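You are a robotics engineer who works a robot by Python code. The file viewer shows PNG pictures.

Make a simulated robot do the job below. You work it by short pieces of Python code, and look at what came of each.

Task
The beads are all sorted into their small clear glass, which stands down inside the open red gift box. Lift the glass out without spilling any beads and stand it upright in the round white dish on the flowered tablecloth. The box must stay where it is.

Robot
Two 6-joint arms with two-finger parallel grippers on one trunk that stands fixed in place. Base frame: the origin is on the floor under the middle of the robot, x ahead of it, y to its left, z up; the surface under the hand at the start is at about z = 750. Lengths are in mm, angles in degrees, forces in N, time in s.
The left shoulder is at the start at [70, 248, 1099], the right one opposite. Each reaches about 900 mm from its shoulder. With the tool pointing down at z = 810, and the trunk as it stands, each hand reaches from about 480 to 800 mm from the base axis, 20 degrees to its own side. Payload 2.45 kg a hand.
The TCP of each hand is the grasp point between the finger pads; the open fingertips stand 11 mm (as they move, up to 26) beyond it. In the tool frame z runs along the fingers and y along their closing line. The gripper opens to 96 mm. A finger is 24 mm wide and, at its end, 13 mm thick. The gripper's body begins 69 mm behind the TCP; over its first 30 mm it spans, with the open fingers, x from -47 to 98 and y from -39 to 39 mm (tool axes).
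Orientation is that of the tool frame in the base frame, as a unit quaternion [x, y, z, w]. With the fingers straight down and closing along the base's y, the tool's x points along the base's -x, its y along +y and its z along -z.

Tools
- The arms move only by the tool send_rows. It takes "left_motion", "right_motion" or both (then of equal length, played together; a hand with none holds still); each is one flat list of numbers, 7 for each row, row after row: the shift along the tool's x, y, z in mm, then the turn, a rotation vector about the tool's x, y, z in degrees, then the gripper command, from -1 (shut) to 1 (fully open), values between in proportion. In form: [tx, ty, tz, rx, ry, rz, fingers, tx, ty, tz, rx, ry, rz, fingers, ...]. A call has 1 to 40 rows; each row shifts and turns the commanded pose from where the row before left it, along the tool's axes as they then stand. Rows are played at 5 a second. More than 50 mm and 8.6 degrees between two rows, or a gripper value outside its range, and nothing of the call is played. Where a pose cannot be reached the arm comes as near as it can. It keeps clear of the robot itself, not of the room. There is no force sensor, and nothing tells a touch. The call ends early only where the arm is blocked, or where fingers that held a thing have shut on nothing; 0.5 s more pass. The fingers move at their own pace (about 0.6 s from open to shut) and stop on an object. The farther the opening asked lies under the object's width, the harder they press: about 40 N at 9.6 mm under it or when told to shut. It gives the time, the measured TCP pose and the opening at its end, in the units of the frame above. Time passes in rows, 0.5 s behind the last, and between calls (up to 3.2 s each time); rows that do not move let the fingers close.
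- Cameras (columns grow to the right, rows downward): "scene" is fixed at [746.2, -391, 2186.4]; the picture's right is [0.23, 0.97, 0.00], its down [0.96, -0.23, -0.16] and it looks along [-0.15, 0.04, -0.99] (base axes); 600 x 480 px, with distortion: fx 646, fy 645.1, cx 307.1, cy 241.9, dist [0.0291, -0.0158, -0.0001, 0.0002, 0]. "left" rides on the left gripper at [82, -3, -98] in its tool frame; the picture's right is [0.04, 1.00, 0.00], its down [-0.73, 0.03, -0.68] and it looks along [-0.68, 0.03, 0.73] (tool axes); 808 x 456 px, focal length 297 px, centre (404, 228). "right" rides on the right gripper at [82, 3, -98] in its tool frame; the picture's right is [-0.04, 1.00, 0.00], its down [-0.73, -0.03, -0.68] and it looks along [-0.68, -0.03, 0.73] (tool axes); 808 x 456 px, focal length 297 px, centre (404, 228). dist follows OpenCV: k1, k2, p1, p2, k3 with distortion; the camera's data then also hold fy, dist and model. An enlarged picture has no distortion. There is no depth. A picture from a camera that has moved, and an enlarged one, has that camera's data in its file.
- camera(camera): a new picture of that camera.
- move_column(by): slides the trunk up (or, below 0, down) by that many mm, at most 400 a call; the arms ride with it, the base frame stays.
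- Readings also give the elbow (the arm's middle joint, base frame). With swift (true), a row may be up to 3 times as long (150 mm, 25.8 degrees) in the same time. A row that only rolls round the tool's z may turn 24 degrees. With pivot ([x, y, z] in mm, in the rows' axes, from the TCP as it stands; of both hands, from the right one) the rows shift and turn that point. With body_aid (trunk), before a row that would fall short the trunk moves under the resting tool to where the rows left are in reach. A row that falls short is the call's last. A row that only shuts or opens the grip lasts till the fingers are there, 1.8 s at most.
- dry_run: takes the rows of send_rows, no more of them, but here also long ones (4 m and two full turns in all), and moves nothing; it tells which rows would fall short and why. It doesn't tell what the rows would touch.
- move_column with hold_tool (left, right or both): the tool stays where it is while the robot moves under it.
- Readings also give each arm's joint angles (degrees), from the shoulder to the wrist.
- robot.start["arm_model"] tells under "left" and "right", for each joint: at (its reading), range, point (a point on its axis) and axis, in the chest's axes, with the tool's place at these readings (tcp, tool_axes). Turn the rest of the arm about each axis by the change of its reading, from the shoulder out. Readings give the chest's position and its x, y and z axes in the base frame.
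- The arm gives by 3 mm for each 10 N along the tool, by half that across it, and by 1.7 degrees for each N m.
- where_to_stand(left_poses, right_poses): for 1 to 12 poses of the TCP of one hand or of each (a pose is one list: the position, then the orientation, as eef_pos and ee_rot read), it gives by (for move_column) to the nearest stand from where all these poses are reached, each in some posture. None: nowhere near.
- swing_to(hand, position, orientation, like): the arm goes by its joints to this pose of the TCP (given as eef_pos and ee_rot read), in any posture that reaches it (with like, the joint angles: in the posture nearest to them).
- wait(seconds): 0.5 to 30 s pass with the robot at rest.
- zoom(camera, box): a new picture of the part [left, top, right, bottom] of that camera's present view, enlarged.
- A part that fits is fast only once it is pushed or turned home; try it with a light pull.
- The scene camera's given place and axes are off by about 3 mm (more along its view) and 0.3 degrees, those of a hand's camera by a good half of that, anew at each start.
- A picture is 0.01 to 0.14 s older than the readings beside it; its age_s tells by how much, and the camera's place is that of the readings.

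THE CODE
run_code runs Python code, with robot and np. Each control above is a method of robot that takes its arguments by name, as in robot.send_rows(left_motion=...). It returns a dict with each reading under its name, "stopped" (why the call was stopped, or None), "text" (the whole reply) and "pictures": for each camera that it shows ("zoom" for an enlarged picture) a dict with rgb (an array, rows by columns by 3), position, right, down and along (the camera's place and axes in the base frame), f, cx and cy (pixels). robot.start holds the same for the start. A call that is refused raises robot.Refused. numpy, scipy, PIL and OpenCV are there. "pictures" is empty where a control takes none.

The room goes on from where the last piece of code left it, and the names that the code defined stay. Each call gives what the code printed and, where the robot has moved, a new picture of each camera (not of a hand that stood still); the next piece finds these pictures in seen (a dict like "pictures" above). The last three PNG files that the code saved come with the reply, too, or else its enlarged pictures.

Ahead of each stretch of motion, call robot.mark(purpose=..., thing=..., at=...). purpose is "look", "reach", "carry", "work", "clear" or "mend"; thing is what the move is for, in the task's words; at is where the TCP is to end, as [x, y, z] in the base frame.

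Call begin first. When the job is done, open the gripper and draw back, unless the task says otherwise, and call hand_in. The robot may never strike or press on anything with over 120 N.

Request:
begin()

```text
The code runs in /workdir/runs/start0.
clock: 0.0
left_eef_pos: [680.0, 248.2, 1044.3]
left_ee_rot: [-0.001, 1.0, 0.0, 0.001]
left_grip_width: 96.1
left_joint angles: [132.1, 0.0, 0.0, 61.4, -0.1, -70.4, 0.1]
left_elbow: [368.9, 247.7, 1328.8]
right_eef_pos: [678.4, -248.7, 1010.0]
right_ee_rot: [0.0, 1.0, 0.0, -0.001]
right_grip_width: 96.1
right_joint angles: [130.3, 0.0, 0.0, 64.2, 0.0, -65.9, 0.0]
right_elbow: [376.0, -248.4, 1318.1]
trunk travel left (down, up): [-583.0, 257.0]
chest position: [5.5, -0.1, 1097.9]
chest axes: [[1.0, 0.0, -0.0049], [0.0, 1.0, 0.0], [0.0049, 0.0, 1.0]]
at 0 s; pictures: scene, right, left
```

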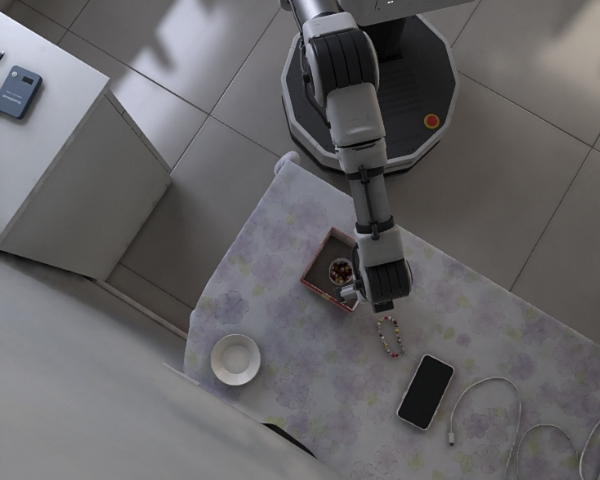

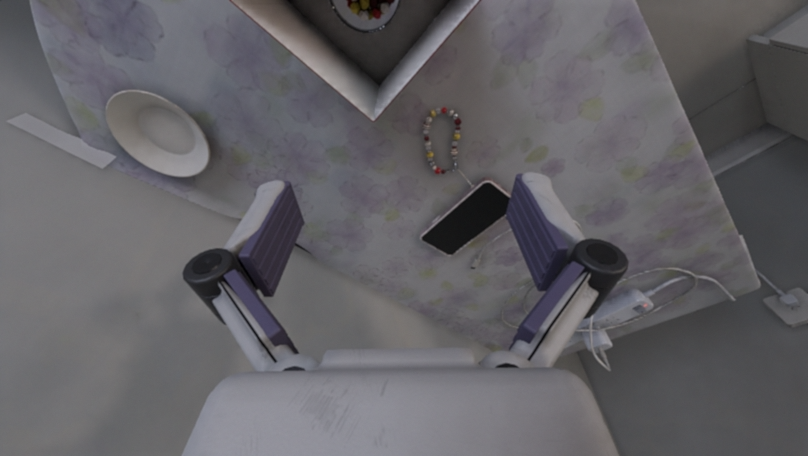

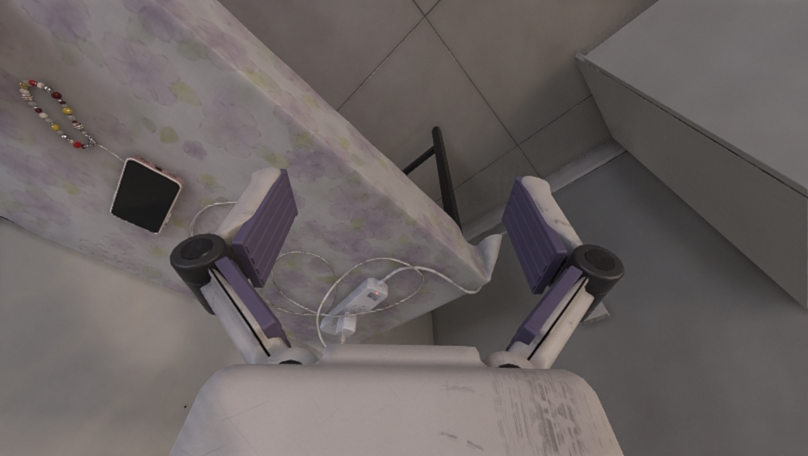

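```python
from PIL import Image
import json
S=robot.start
print(S.keys())
for k,p in S['pictures'].items():
    print(k,{a:b for a,b in p.items() if a!='rgb'})
print(S['arm_model'])
z1=robot.zoom(camera='scene',box=[285,215,405,335])
z2=robot.zoom(camera='scene',box=[185,315,285,405])
z3=robot.zoom(camera='right',box=[220,0,490,150])
for n,z in (('a',z1),('b',z2),('c',z3)):
    p=z['pictures']['zoom']; print({a:b for a,b in p.items() if a!='rgb'},p['rgb'].shape)
    Image.fromarray(p['rgb']).save(n+'.png')
```

```text
dict_keys(['stopped', 'text', 'clock', 'left_eef_pos', 'left_ee_rot', 'left_grip_width', 'left_joint angles', 'left_elbow', 'right_eef_pos', 'right_ee_rot', 'right_grip_width', 'right_joint angles', 'right_elbow', 'trunk travel left (down, up)', 'chest position', 'chest axes', 'pictures', 'arm_model'])
scene {'position': array([ 746.2, -391. , 2186.4]), 'right': array([0.2335, 0.9724, 0.    ]), 'down': array([ 0.9606, -0.2307, -0.1552]), 'along': array([-0.1509,  0.0362, -0.9879]), 'f': 646.0, 'cx': 307.1, 'cy': 241.9, 'fy': 645.1, 'dist': array([ 0.0291, -0.0158, -0.0001,  0.0002,  0.    ]), 'model': 'radial', 'age_s': 0.062}
right {'position': array([ 599.5, -244.8, 1107.7]), 'right': array([3.930e-02, 9.992e-01, 6.000e-04]), 'down': array([ 0.7343, -0.0293,  0.6782]), 'along': array([ 0.6778, -0.0262, -0.7349]), 'f': 296.7, 'cx': 404.0, 'cy': 228.0, 'age_s': 0.043}
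left {'position': array([ 599.2,  244.7, 1141.3]), 'right': array([-0.0408,  0.9992,  0.0017]), 'down': array([0.7333, 0.0288, 0.6793]), 'along': array([ 0.6787,  0.029 , -0.7338]), 'f': 296.7, 'cx': 404.0, 'cy': 228.0, 'age_s': 0.037}
{'left': {'at': [132.09, -0.01, 0.0, 61.37, -0.05, -70.38, 0.07], 'range': [[-66.0, 170.0], [-23.0, 147.0], [0.0, 0.0], [2.0, 144.0], [-164.0, 164.0], [-115.0, 115.0], [-172.0, 172.0]], 'point': [[64.7, 175.9, 0.6], [64.7, 248.2, 0.6], [148.0, 248.2, 76.5], [363.2, 248.2, 230.9], [467.5, 248.2, 227.8], [667.6, 248.2, 158.9], [668.1, 248.2, 103.9]], 'axis': [[0.0, -1.0, 0.0], [-0.6738, 0.0, 0.7389], [0.0, 0.0, 0.0], [0.0001, 1.0, 0.0001], [-0.9455, 0.0001, 0.3256], [-0.0004, -1.0, -0.001], [-0.0107, -0.0009, 0.9999]], 'slides': [False, False, False, False, False, False, False], 'tcp': [669.8, 248.3, -47.7], 'tool_axes': [[-0.9999, -0.0009, -0.0107], [-0.0009, 1.0, 0.0009], [0.0107, 0.0009, -0.9999]]}, 'right': {'at': [130.26, 0.0, 0.0, 64.18, -0.01, -65.86, 0.0], 'range': [[-66.0, 170.0], [-23.0, 147.0], [0.0, 0.0], [2.0, 144.0], [-164.0, 164.0], [-115.0, 115.0], [-172.0, 172.0]], 'point': [[64.7, -175.9, 0.6], [64.7, -248.2, 0.6], [150.4, -248.2, 73.8], [370.4, -248.2, 221.2], [474.1, -248.3, 209.7], [667.9, -248.3, 124.8], [668.4, -248.3, 69.8]], 'axis': [[0.0, -1.0, 0.0], [0.6499, 0.0, -0.76], [0.0, 0.0, 0.0], [0.0001, 1.0, 0.0], [0.916, 0.0, -0.4011], [0.0, -1.0, 0.0001], [0.0087, -0.0001, -1.0]], 'slides': [False, False, False, False, False, False, False], 'tcp': [669.7, -248.3, -81.8], 'tool_axes': [[-1.0, 0.0001, -0.0087], [0.0001, 1.0, -0.0001], [0.0087, -0.0001, -1.0]]}}
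{'position': array([ 746.2, -391. , 2186.4]), 'right': array([0.2335, 0.9724, 0.    ]), 'down': array([ 0.9606, -0.2307, -0.1552]), 'along': array([-0.1509,  0.0362, -0.9879]), 'f': 2575.8, 'cx': 148.9, 'cy': 107.1, 'age_s': 0.062} (479, 600, 3)
{'position': array([ 746.2, -391. , 2186.4]), 'right': array([0.2335, 0.9724, 0.    ]), 'down': array([ 0.9606, -0.2307, -0.1552]), 'along': array([-0.1509,  0.0362, -0.9879]), 'f': 3439.8, 'cx': 683.4, 'cy': -389.4, 'age_s': 0.062} (479, 600, 3)
{'position': array([ 599.5, -244.8, 1107.7]), 'right': array([3.930e-02, 9.992e-01, 6.000e-04]), 'down': array([ 0.7343, -0.0293,  0.6782]), 'along': array([ 0.6778, -0.0262, -0.7349]), 'f': 887.8, 'cx': 550.6, 'cy': 682.3, 'age_s': 0.043} (456, 808, 3)
at 0 s; pictures: a.png, b.png, c.png
```

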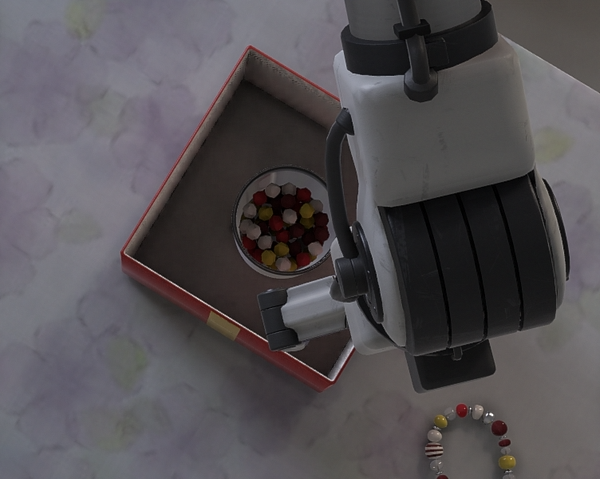

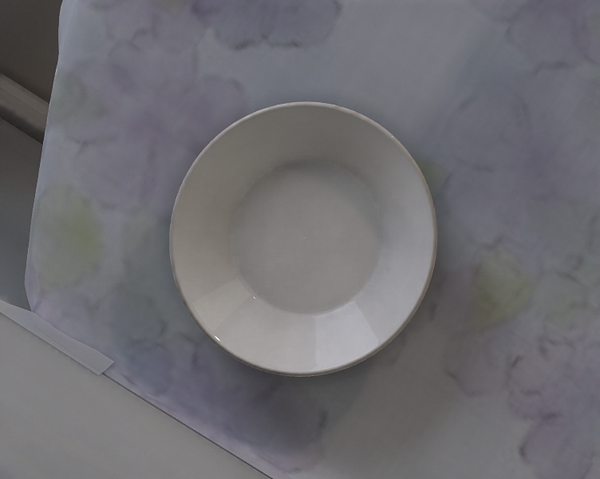

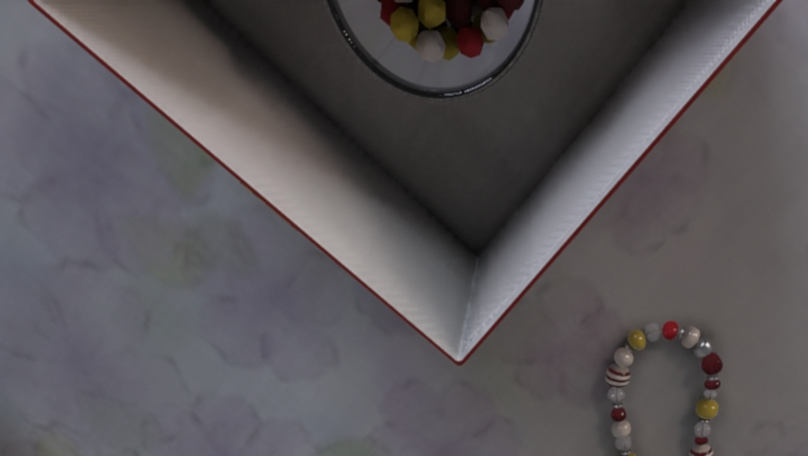

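```python
import cv2
def ray(p,u,v):
    if 'dist' in p and p.get('dist') is not None:
        K=np.array([[p['f'],0,p['cx']],[0,p['fy'],p['cy']],[0,0,1.]])
        x,y=cv2.undistortPoints(np.array([[[u,v]]],float),K,np.array(p['dist']))[0,0]
    else:
        x=(u-p['cx'])/p['f']; y=(v-p['cy'])/p['f']
    d=x*p['right']+y*p['down']+p['along']
    return np.array(p['position']),d/np.linalg.norm(d)
def onz(p,u,v,z):
    o,d=ray(p,u,v); return o+d*(z-o[2])/d[2]
def tri(*obs):
    A=np.zeros((3,3));b=np.zeros(3);rs=[]
    for p,u,v in obs:
        o,d=ray(p,u,v);M=np.eye(3)-np.outer(d,d);A+=M;b+=M@o;rs.append((o,M))
    X=np.linalg.solve(A,b)
    return X.round(1),[round(float(np.linalg.norm(M@(X-o))),1) for o,M in rs]
def proj(p,X):
    d=np.array(X,float)-p['position'];z=d@p['along']
    return np.stack([p['cx']+p['f']*(d@p['right'])/z,p['cy']+p['f']*(d@p['down'])/z],-1)
A=z1['pictures']['zoom'];B=z2['pictures']['zoom'];C=z3['pictures']['zoom']
print('corner top',tri((A,332,384),(C,460,364)))
print('red bead',tri((A,462,410),(C,671,330)))
print('yellow bead',tri((A,441,422),(C,637,340)), tri((A,507,463),(C,708,409)))
print('dark red',tri((A,499,428),(C,712,363)))
z4=robot.zoom(camera='scene',box=[295,220,395,320])
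z5=robot.zoom(camera='right',box=[80,75,240,190])
z6=robot.zoom(camera='scene',box=[318,250,368,290])
for n,z in (('a',z4),('b',z5),('c',z6)):
    p=z['pictures']['zoom']; print({a:b for a,b in p.items() if a in('f','cx','cy')},p['rgb'].shape)
    Image.fromarray(p['rgb']).resize((p['rgb'].shape[1]*2,p['rgb'].shape[0]*2),Image.LANCZOS).save(n+'.png')
```

```text
corner top (array([ 706.6, -279.9,  848.2]), [4.2, 4.2])
red bead (array([ 732.8, -207.4,  765.6]), [3.8, 3.8])
yellow bead (array([ 736.6, -220.1,  763.6]), [3.8, 3.8]) (array([ 766.1, -190.6,  765.1]), [3.9, 3.9])
dark red (array([ 746.7, -190.4,  765.6]), [3.6, 3.6])
{'f': 3089.7, 'cx': 118.6, 'cy': 104.7} (479, 600, 3)
{'f': 1176.4, 'cx': 1371.5, 'cy': 606.7} (456, 808, 3)
{'f': 7711.5, 'cx': -128.7, 'cy': -96.4} (479, 600, 3)
at 0 s; pictures: a.png, b.png, c.png
```

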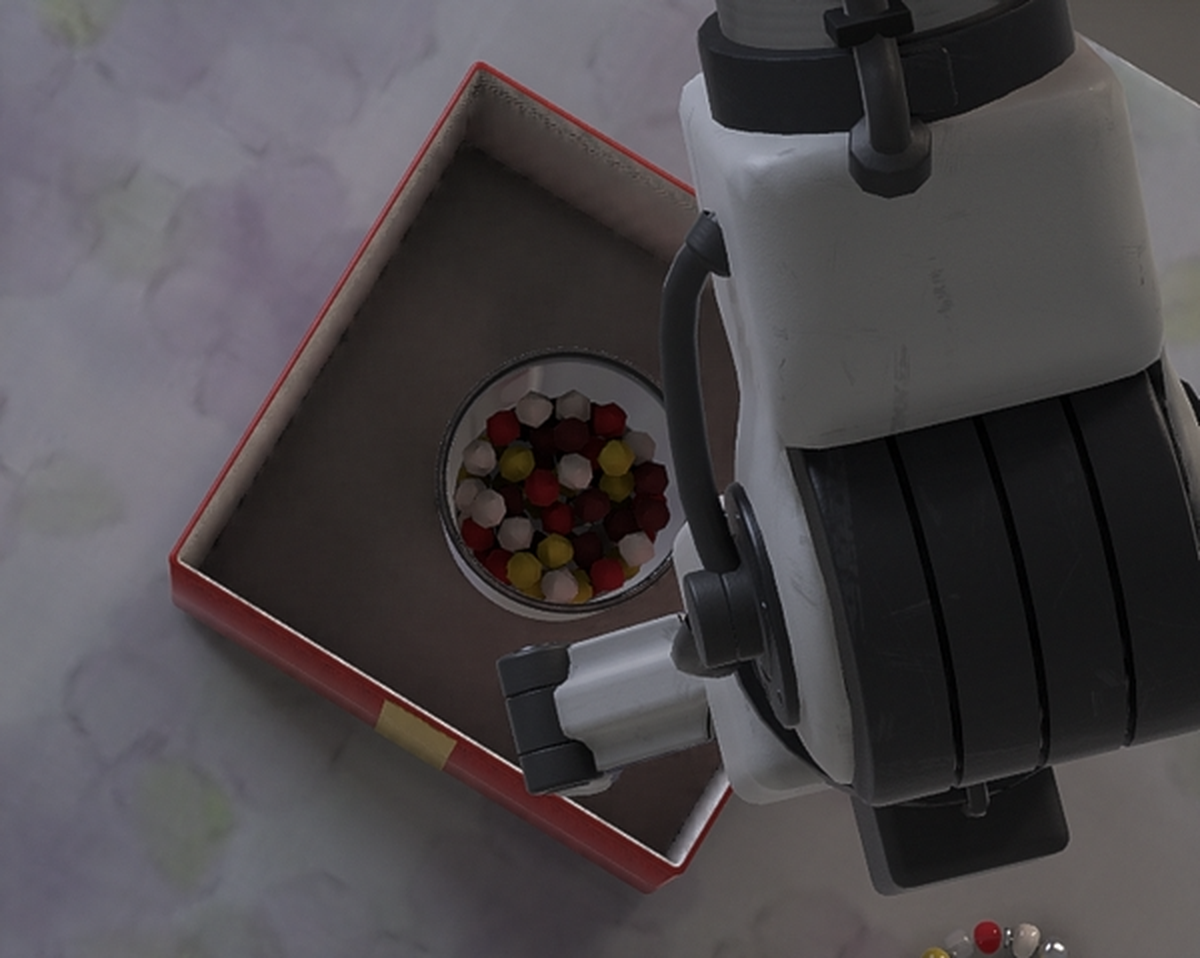

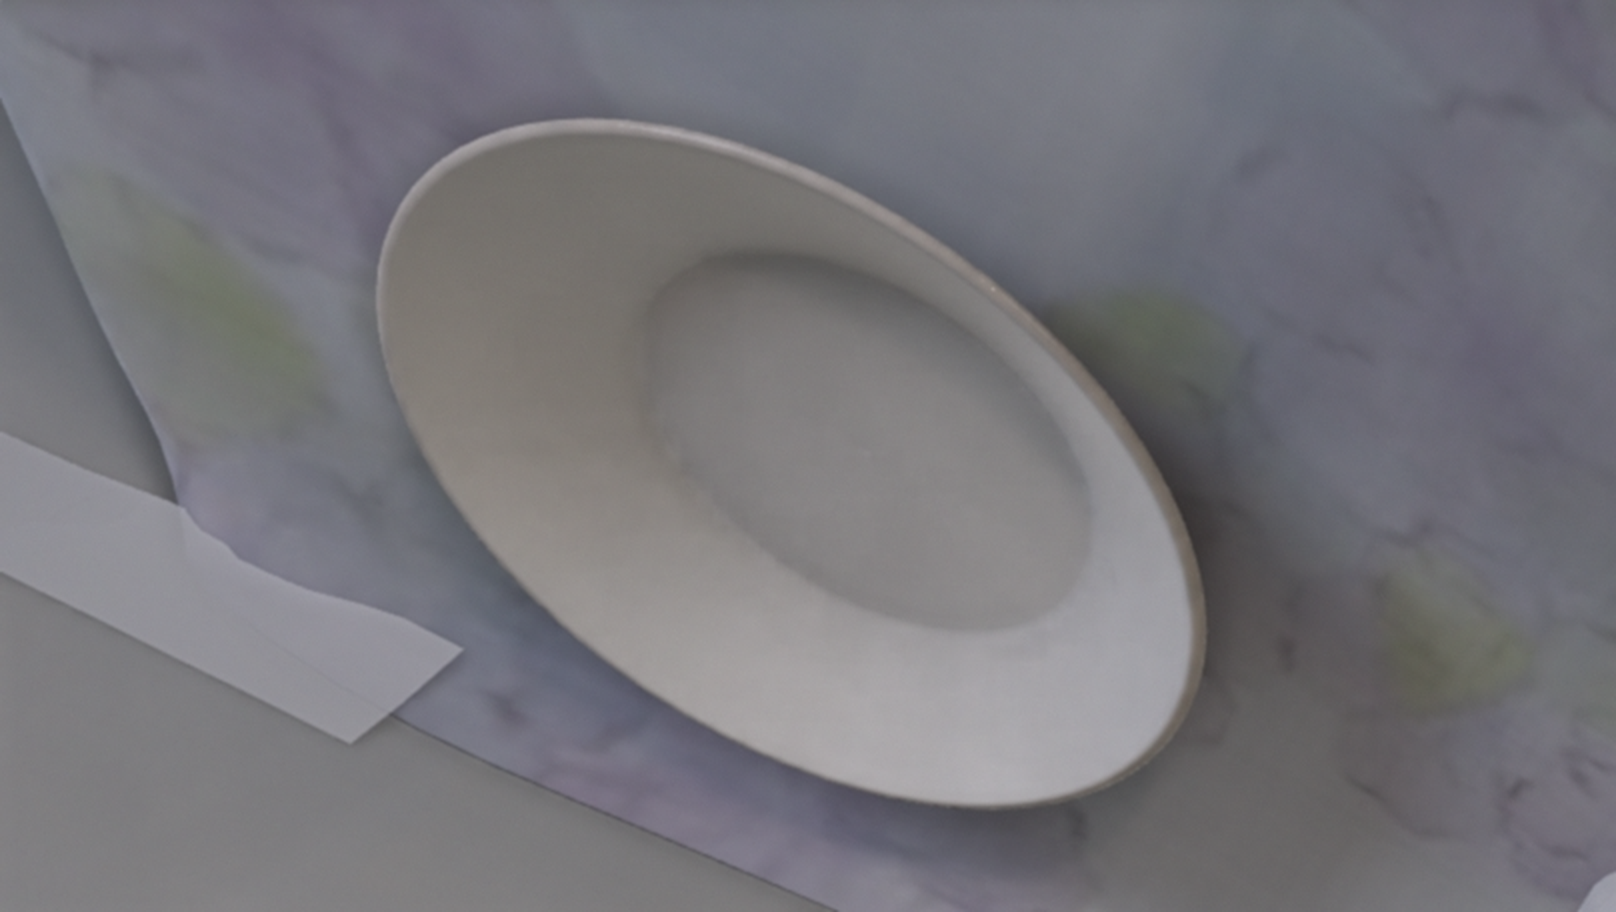

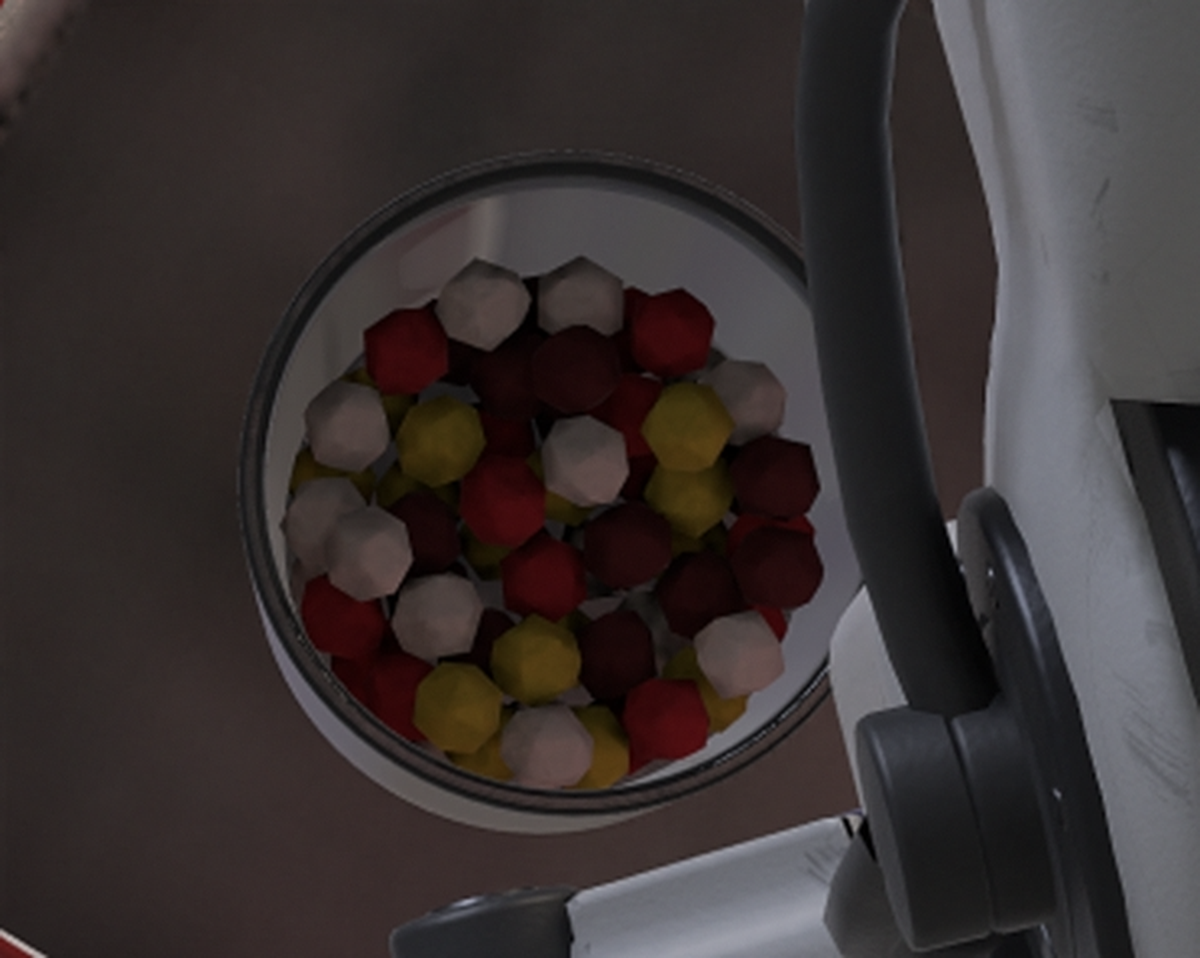

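```python
def zm(cam,box,name=None,s=1):
    p=robot.zoom(camera=cam,box=box)['pictures']['zoom']
    if name:
        Image.fromarray(p['rgb']).resize((int(p['rgb'].shape[1]*s),int(p['rgb'].shape[0]*s)),Image.LANCZOS).save(name+'.png')
    return p
A4=z4['pictures']['zoom'];B5=z5['pictures']['zoom'];A6=z6['pictures']['zoom']
Ps=zm('scene',[350,305,510,435],'a',2)
Pr=zm('right',[350,95,630,265],'b',2)
Pl=zm('left',[0,70,290,240],'c',2)
```

```text
at 0 s; pictures: a.png, b.png, c.png
```

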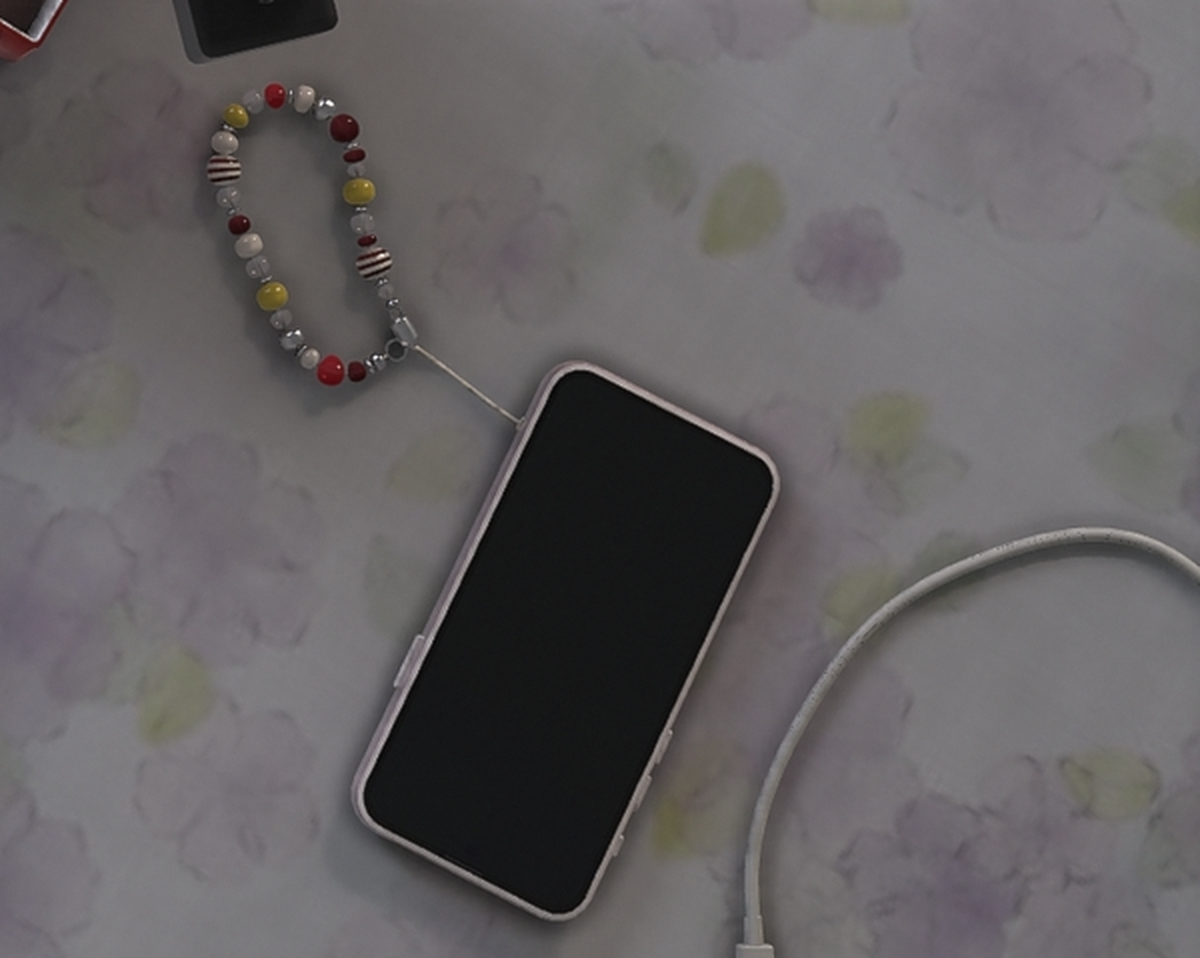

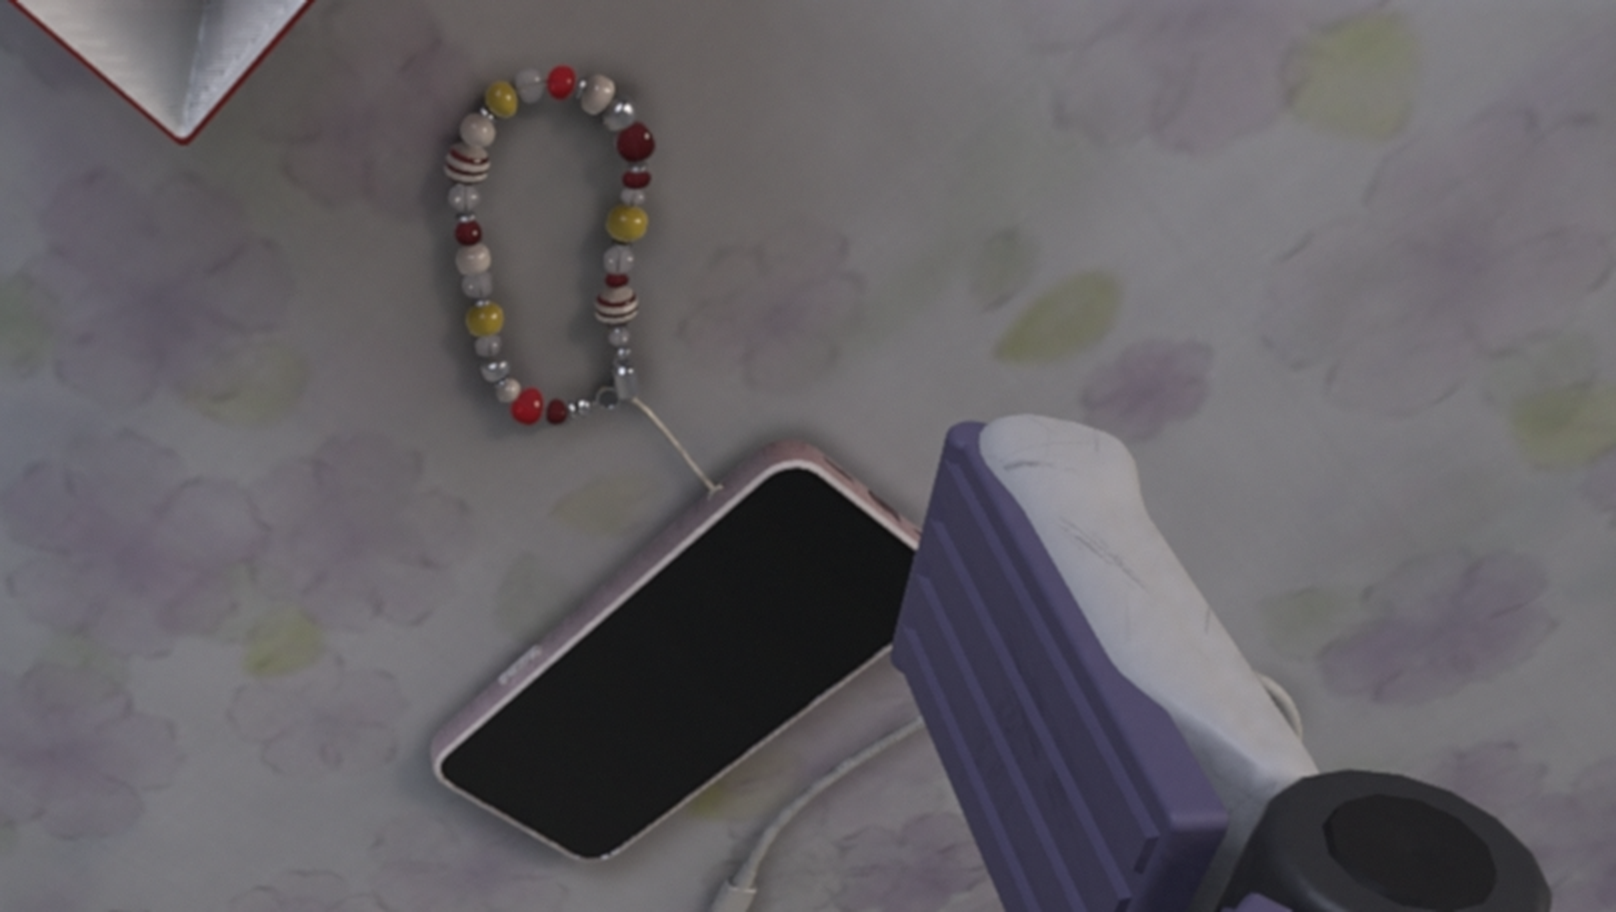

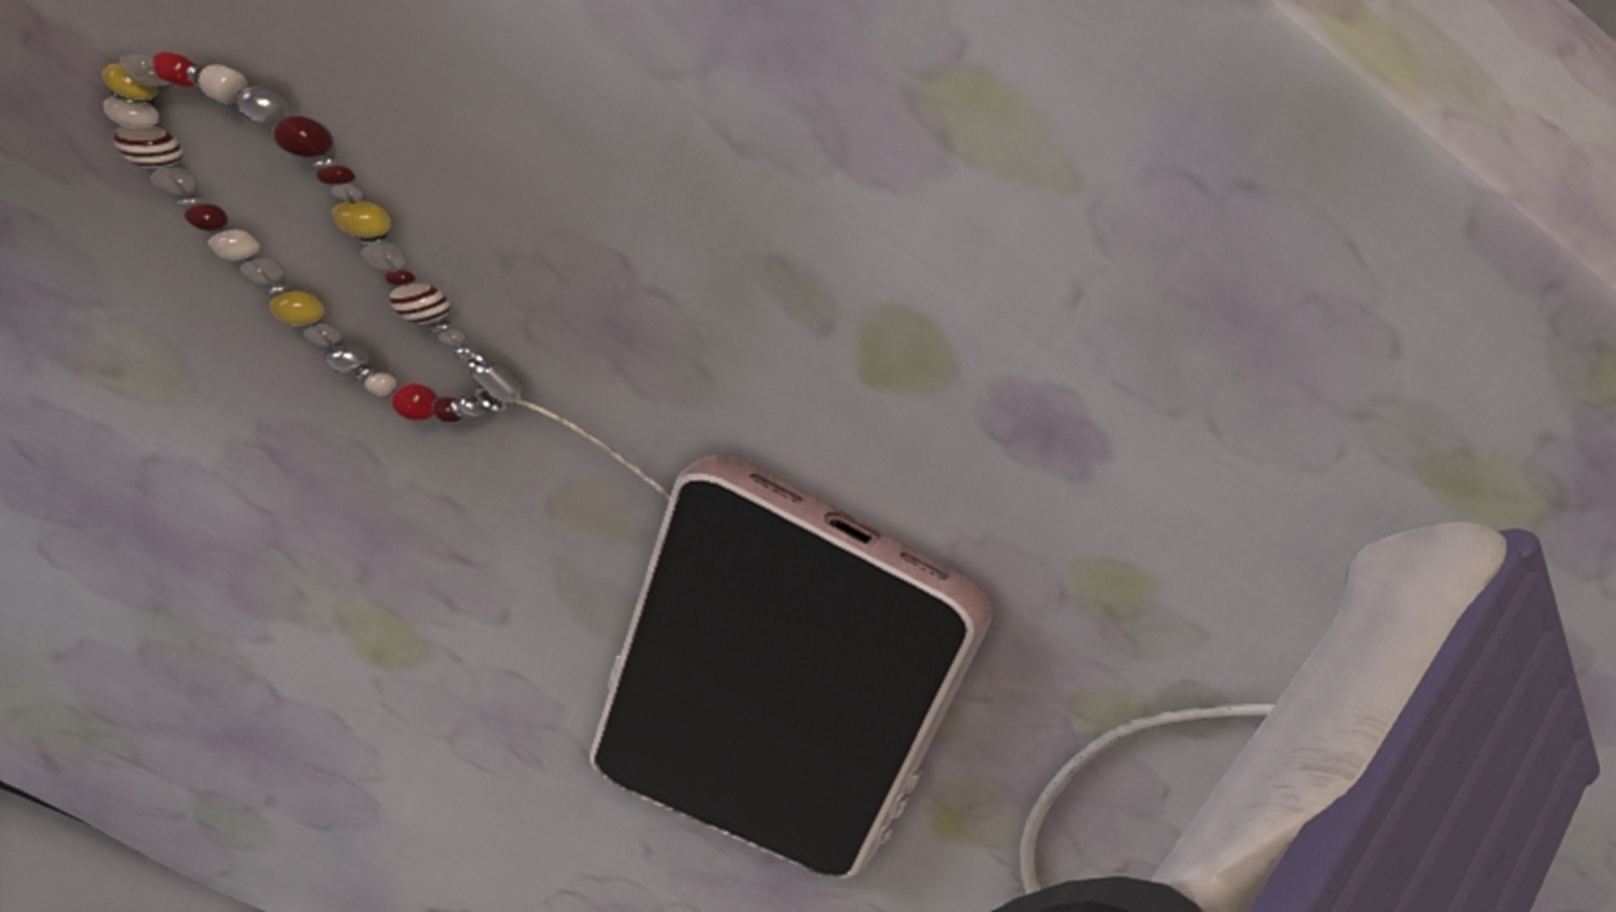

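```python
from scipy.optimize import least_squares
from scipy.spatial.transform import Rotation as Rot
def h(p,u,v): return (p,u/2-0.25,v/2-0.25)
F={
'red':[('s',)+h(Ps,274,96),('r',)+h(Pr,561,82),('l',)+h(Pl,173,68)],
'dred':[('s',)+h(Ps,344,128),('r',)+h(Pr,636,143),('l',)+h(Pl,303,136)],
'yel1':[('s',)+h(Ps,359,191),('r',)+h(Pr,627,223),('l',)+h(Pl,361,219)],
'yel2':[('s',)+h(Ps,272,296),('r',)+h(Pr,485,319),('l',)+h(Pl,297,308)],
'red2':[('s',)+h(Ps,330,370),('r',)+h(Pr,527,406),('l',)+h(Pl,414,402)],
'dred2':[('s',)+h(Ps,239,224),('r',)+h(Pr,468,233),('l',)+h(Pl,206,216)],
'leaf':[('s',)+h(Ps,742,210),('r',)+h(Pr,1060,319),('l',)+h(Pl,905,350)],
'flower':[('s',)+h(Ps,849,257),('r',)+h(Pr,1148,388),('l',)+h(Pl,1044,427)],
'leaf2':[('s',)+h(Ps,175,695),('r',)+h(Pr,284,645),('l',)+h(Pl,384,632)],
'corner':[('s',)+h(A4,680,874),('r',)+h(Pr,183,144)],
'gw':[('s',)+h(A6,547,746),('r',C,430,45)],
'gy':[('s',)+h(A6,457,707),('r',C,404,24)],
'gr':[('s',)+h(A6,666,719),('r',C,470,41)],
'gw2':[('s',)+h(A6,739,654),('r',C,494,23)],
}
for k,o in F.items():
    print(k,tri(*[x[1:] for x in o]), tri(*[x[1:] for x in o[1:]]) if len(o)>2 else '', tri(o[0][1:],o[2][1:]) if len(o)>2 else '')
def corr(p,c):
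    q=dict(p);R=Rot.from_rotvec(np.radians(c[3:6])).as_matrix()
    q['position']=np.array(p['position'])+c[:3]
    for a in('right','down','along'): q[a]=R@p[a]
    return q
keys=list(F)
X0=np.concatenate([tri(*[x[1:] for x in F[k]])[0] for k in keys])
def res(x):
    cs={'s':x[:6],'r':x[6:12],'l':x[12:18]};P=x[18:].reshape(-1,3);r=[]
    r+=list(cs['s']/np.array([2,2,4,.2,.2,.2]));r+=list(cs['r']/np.array([1.2]*3+[.12]*3));r+=list(cs['l']/np.array([1.2]*3+[.12]*3))
    for k,X in zip(keys,P):
        for c,p,u,v in F[k]:
            o,d=ray(corr(p,cs[c]),u,v);e=(X-o)-d*((X-o)@d);r+=list(e/(0.8 if k[:2] in('le','fl','co') else 0.3))
    return np.array(r)
sol=least_squares(res,np.concatenate([np.zeros(18),X0]))
print(sol.cost,sol.x[:18].round(2).reshape(3,6))
for k,X in zip(keys,sol.x[18:].reshape(-1,3)): print(k,X.round(1))
cs=sol.x[:6];cr=sol.x[6:12]
```

```text
red (array([ 734.5, -206.2,  753.3]), [4.6, 4.5, 1.2]) (array([ 734.8, -202.8,  755.5]), [1.8, 1.8]) (array([ 733.7, -209.4,  749.3]), [1.3, 1.3])
dred (array([ 748.8, -188.2,  753.4]), [4.6, 4.5, 1.5]) (array([ 749.3, -185.1,  755.1]), [2.0, 2.0]) (array([ 748. , -191.3,  749. ]), [1.5, 1.5])
yel1 (array([ 768. , -188.7,  753.6]), [4.7, 4.3, 1.5]) (array([ 768.5, -185.7,  755.2]), [1.8, 1.8]) (array([ 767.4, -191.6,  749.3]), [1.7, 1.7])
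yel2 (array([ 791.9, -221.6,  753.1]), [4.7, 4.4, 1.4]) (array([ 792.3, -218.4,  754.9]), [1.8, 1.8]) (array([ 791.4, -224.6,  749.1]), [1.8, 1.8])
red2 (array([ 816.9, -210.3,  753.3]), [4.8, 4.3, 1.6]) (array([ 817.4, -207.2,  754.9]), [1.8, 1.8]) (array([ 816.6, -213.2,  749.2]), [2.0, 2.0])
dred2 (array([ 769.1, -226. ,  753.1]), [4.6, 4.5, 1.4]) (array([ 769.5, -222.8,  755. ]), [2.0, 2.0]) (array([ 768.3, -229. ,  749.2]), [1.6, 1.6])
leaf (array([799.8, -78.1, 748.9]), [4.5, 4.1, 2.2]) (array([800.4, -75.4, 749.9]), [2.1, 2.1]) (array([799.7, -80.3, 743.4]), [1.8, 1.8])
flower (array([820.2, -50.9, 749.8]), [4.4, 3.9, 2.3]) (array([820.6, -48.2, 750.9]), [2.0, 2.0]) (array([820.5, -53. , 744.1]), [1.7, 1.7])
leaf2 (array([ 897.7, -278.1,  748.3]), [4.7, 4.8, 2.0]) (array([ 897.5, -274.7,  750.3]), [2.5, 2.5]) (array([ 897.3, -281.1,  744. ]), [1.7, 1.7])
corner (array([ 706.5, -279.7,  848.9]), [3.8, 3.8])  
gw (array([ 635.7, -285.4,  780.4]), [4.0, 4.0])  
gy (array([ 630.4, -292.6,  778. ]), [4.0, 4.0])  
gr (array([ 635.6, -273.7,  778.4]), [4.1, 4.1])  
gw2 (array([ 631.4, -266. ,  780.8]), [4.0, 4.0])  
5.440131699196391 [[ 0.4   0.98  0.53  0.24 -0.1   0.05]
 [-1.01 -0.25 -0.53 -0.01  0.09  0.01]
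 [ 0.87 -0.1   0.48 -0.05 -0.08  0.03]]
red [ 735.  -203.4  755.5]
dred [ 749.3 -185.5  755.3]
yel1 [ 768.5 -186.   755.4]
yel2 [ 792.3 -218.8  755. ]
red2 [ 817.4 -207.5  755. ]
dred2 [ 769.5 -223.1  755.2]
leaf [800.5 -75.5 750. ]
flower [821.  -48.3 750.8]
leaf2 [ 897.9 -275.1  750.1]
corner [ 707.5 -276.5  846.7]
gw [ 636.2 -282.   786.5]
gy [ 630.8 -289.1  786.2]
gr [ 636.1 -270.5  782.7]
gw2 [ 631.9 -262.8  784.4]
at 0 s; pictures: none, as the robot has not moved
```

```python
cA4=corr(A4,cs);cA6=corr(A6,cs);cB=corr(B,cs);cC=corr(C,cr);cB5=corr(B5,cr);cPr=corr(Pr,cr)
def fitcircle(obs,x0):
    def r(x): return [np.linalg.norm(onz(p,u,v,x[2])[:2]-x[:2])-x[3] for p,u,v in obs]
    s=least_squares(r,x0);return s.x.round(1),np.round(s.fun,1)
rim=[h(cA6,*q) for q in [(237,485),(570,149),(797,243),(330,248),(258,598),(360,745),(565,813),(720,775),(828,692),(430,178)]]+[(cC,)+q for q in[(325,0),(360,59),(400,88),(443,98),(490,86),(525,48),(543,0)]]
print('rim',fitcircle(rim,[615,-280,810,29]))
dish=[(cB,)+q for q in[(169,240),(303,101),(438,238),(303,377),(208,141),(398,141),(208,336),(398,336)]]+[h(cB5,*q) for q in[(376,300),(590,118),(1207,620),(990,810),(850,188),(1110,396),(545,612),(750,752),(430,168)]]
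print('dish rim',fitcircle(dish,[760,-550,775,55]))
df=[(cB,)+q for q in[(232,240),(308,160),(383,238),(308,314),(254,293),(360,292)]]+[h(cB5,*q) for q in[(645,350),(760,251),(1091,520),(980,631),(800,575),(950,315),(690,480)]]
print('dish floor',fitcircle(df,[760,-550,755,30]))
for z in(846,):
    cr_=[onz(*h(cA4,*q),z) for q in[(479,61),(169,556),(680,874),(695,190),(732,790)]]
    print(np.round(cr_,1))
    a=cr_[0]-cr_[1];b=cr_[2]-cr_[1];print(np.linalg.norm(a),np.linalg.norm(b),np.degrees(np.arctan2(a[1],a[0])),np.degrees(np.arctan2(b[1],b[0])),'centre',(cr_[0]+cr_[2])/2)
print('inner floor corner',[onz(cC,478,255,z).round(1) for z in(750,755,760,770)],'inner top',onz(cC,460,357,846).round(1))
print('inner floor corner0',[onz(*h(cA4,467,143),z).round(1) for z in(750,755,760,770)],'inner top',onz(*h(cA4,480,71),846).round(1))
print('outer bottom',onz(*h(cA4,172,602),750),onz(*h(cA4,649,893),750))
```

```text
rim (array([ 615.6, -276.4,  812.4,   29.9]), array([-0.2,  0.1, -0.1, -0. , -0.1,  0.4, -0.1, -0.3, -0. ,  0.1,  0. ,
       -0. , -0.2, -0.1,  0.4,  0.1, -0.1]))
dish rim (array([ 747.4, -541.4,  774.3,   54.6]), array([-0.1,  0.4, -0.5,  0.1,  0.9, -0.5, -0.5, -0.1, -0.8, -0.1,  0. ,
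        0.1,  0.3,  0.4,  0.1,  0.7, -0.4]))
dish floor (array([ 747.3, -541.6,  758. ,   30.9]), array([ 0. ,  0.3, -0.2, -0.1,  0.1, -0.1, -0.7, -0.2, -0.2,  0. ,  0.1,
        0.5,  0.5]))
[[ 524.1 -276.   846. ]
 [ 614.8 -367.8  846. ]
 [ 707.5 -276.3  846. ]
 [ 563.1 -236.7  846. ]
 [ 692.6 -261.   846. ]]
129.02898078604284 130.2444097496645 134.65247047757066 44.60986859954957 centre [ 615.82044746 -276.18422468  846.        ]
inner floor corner [array([ 706. , -276.7,  750. ]), array([ 704.5, -276.2,  755. ]), array([ 703. , -275.8,  760. ]), array([ 700. , -274.9,  770. ])] inner top [ 705.5 -276.3  846. ]
inner floor corner0 [array([ 526.6, -275.3,  750. ]), array([ 527.4, -275.7,  755. ]), array([ 528.1, -276.1,  760. ]), array([ 529.7, -276.9,  770. ])] inner top [ 526.3 -276.3  846. ]
outer bottom [ 615.99239723 -368.02761516  750.        ] [ 707.30216925 -276.25284009  750.        ]
at 0 s; pictures: none, as the robot has not moved
```

```python
R0=np.array([[-1,0,0],[0,1,0],[0,0,-1.]])
def ori(yaw,lean): return Rot.from_euler('z',yaw,degrees=True).as_matrix()@Rot.from_euler('y',-lean,degrees=True).as_matrix()@R0
print(ori(0,20)[:,2])
def pose(p,R): return [float(a) for a in p]+[float(a) for a in Rot.from_matrix(R).as_quat()]
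for lean in(0,10,14,16,18,20,22,25):
    for yaw in(-23,):
        r=robot.where_to_stand(right_poses=[pose([747.4,-541.4,807],ori(yaw,lean)),pose([747.4,-541.4,850],ori(yaw,lean)),pose([615.7,-276.3,800],ori(0,lean)),pose([615.7,-276.3,915],ori(0,lean))])
        print(lean,yaw,r['text'])
# wall line, glass base, knuckle
print('wall',onz(cB,110,372,750),onz(cB,270,479,750))
print('knuckle',onz(*h(cA4,497,660),1049),onz(*h(cA4,527,793),1049))
for z in(752,756,760,770): print(z,[np.linalg.norm(onz(*h(cA6,*q),z)[:2]-[615.6,-276.4]).round(1) for q in[(530,831),(400,797),(310,712),(640,817)]])
zm('scene',[100,280,400,480],'a',2);zm('right',[470,150,660,390],'b',2);zm('right',[0,40,400,330],'c',2);
```

```text
[ 0.34202014  0.         -0.93969262]
0 -23 by: None
10 -23 by: None
14 -23 by: None
16 -23 by: None
18 -23 by: None
20 -23 by: None
22 -23 by: None
25 -23 by: -100.0
wall [ 781.35199667 -632.62947466  750.        ] [ 838.13758975 -578.25196684  750.        ]
knuckle [ 667.50783256 -316.81322805 1049.        ] [ 692.53336063 -317.29553063 1049.        ]
752 [np.float64(26.0), np.float64(26.0), np.float64(25.6), np.float64(26.6)]
756 [np.float64(26.4), np.float64(26.4), np.float64(26.0), np.float64(26.9)]
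760 [np.float64(26.7), np.float64(26.8), np.float64(26.3), np.float64(27.1)]
770 [np.float64(27.7), np.float64(27.9), np.float64(27.2), np.float64(27.8)]
at 0 s; pictures: scene, a.png, b.png, c.png
```

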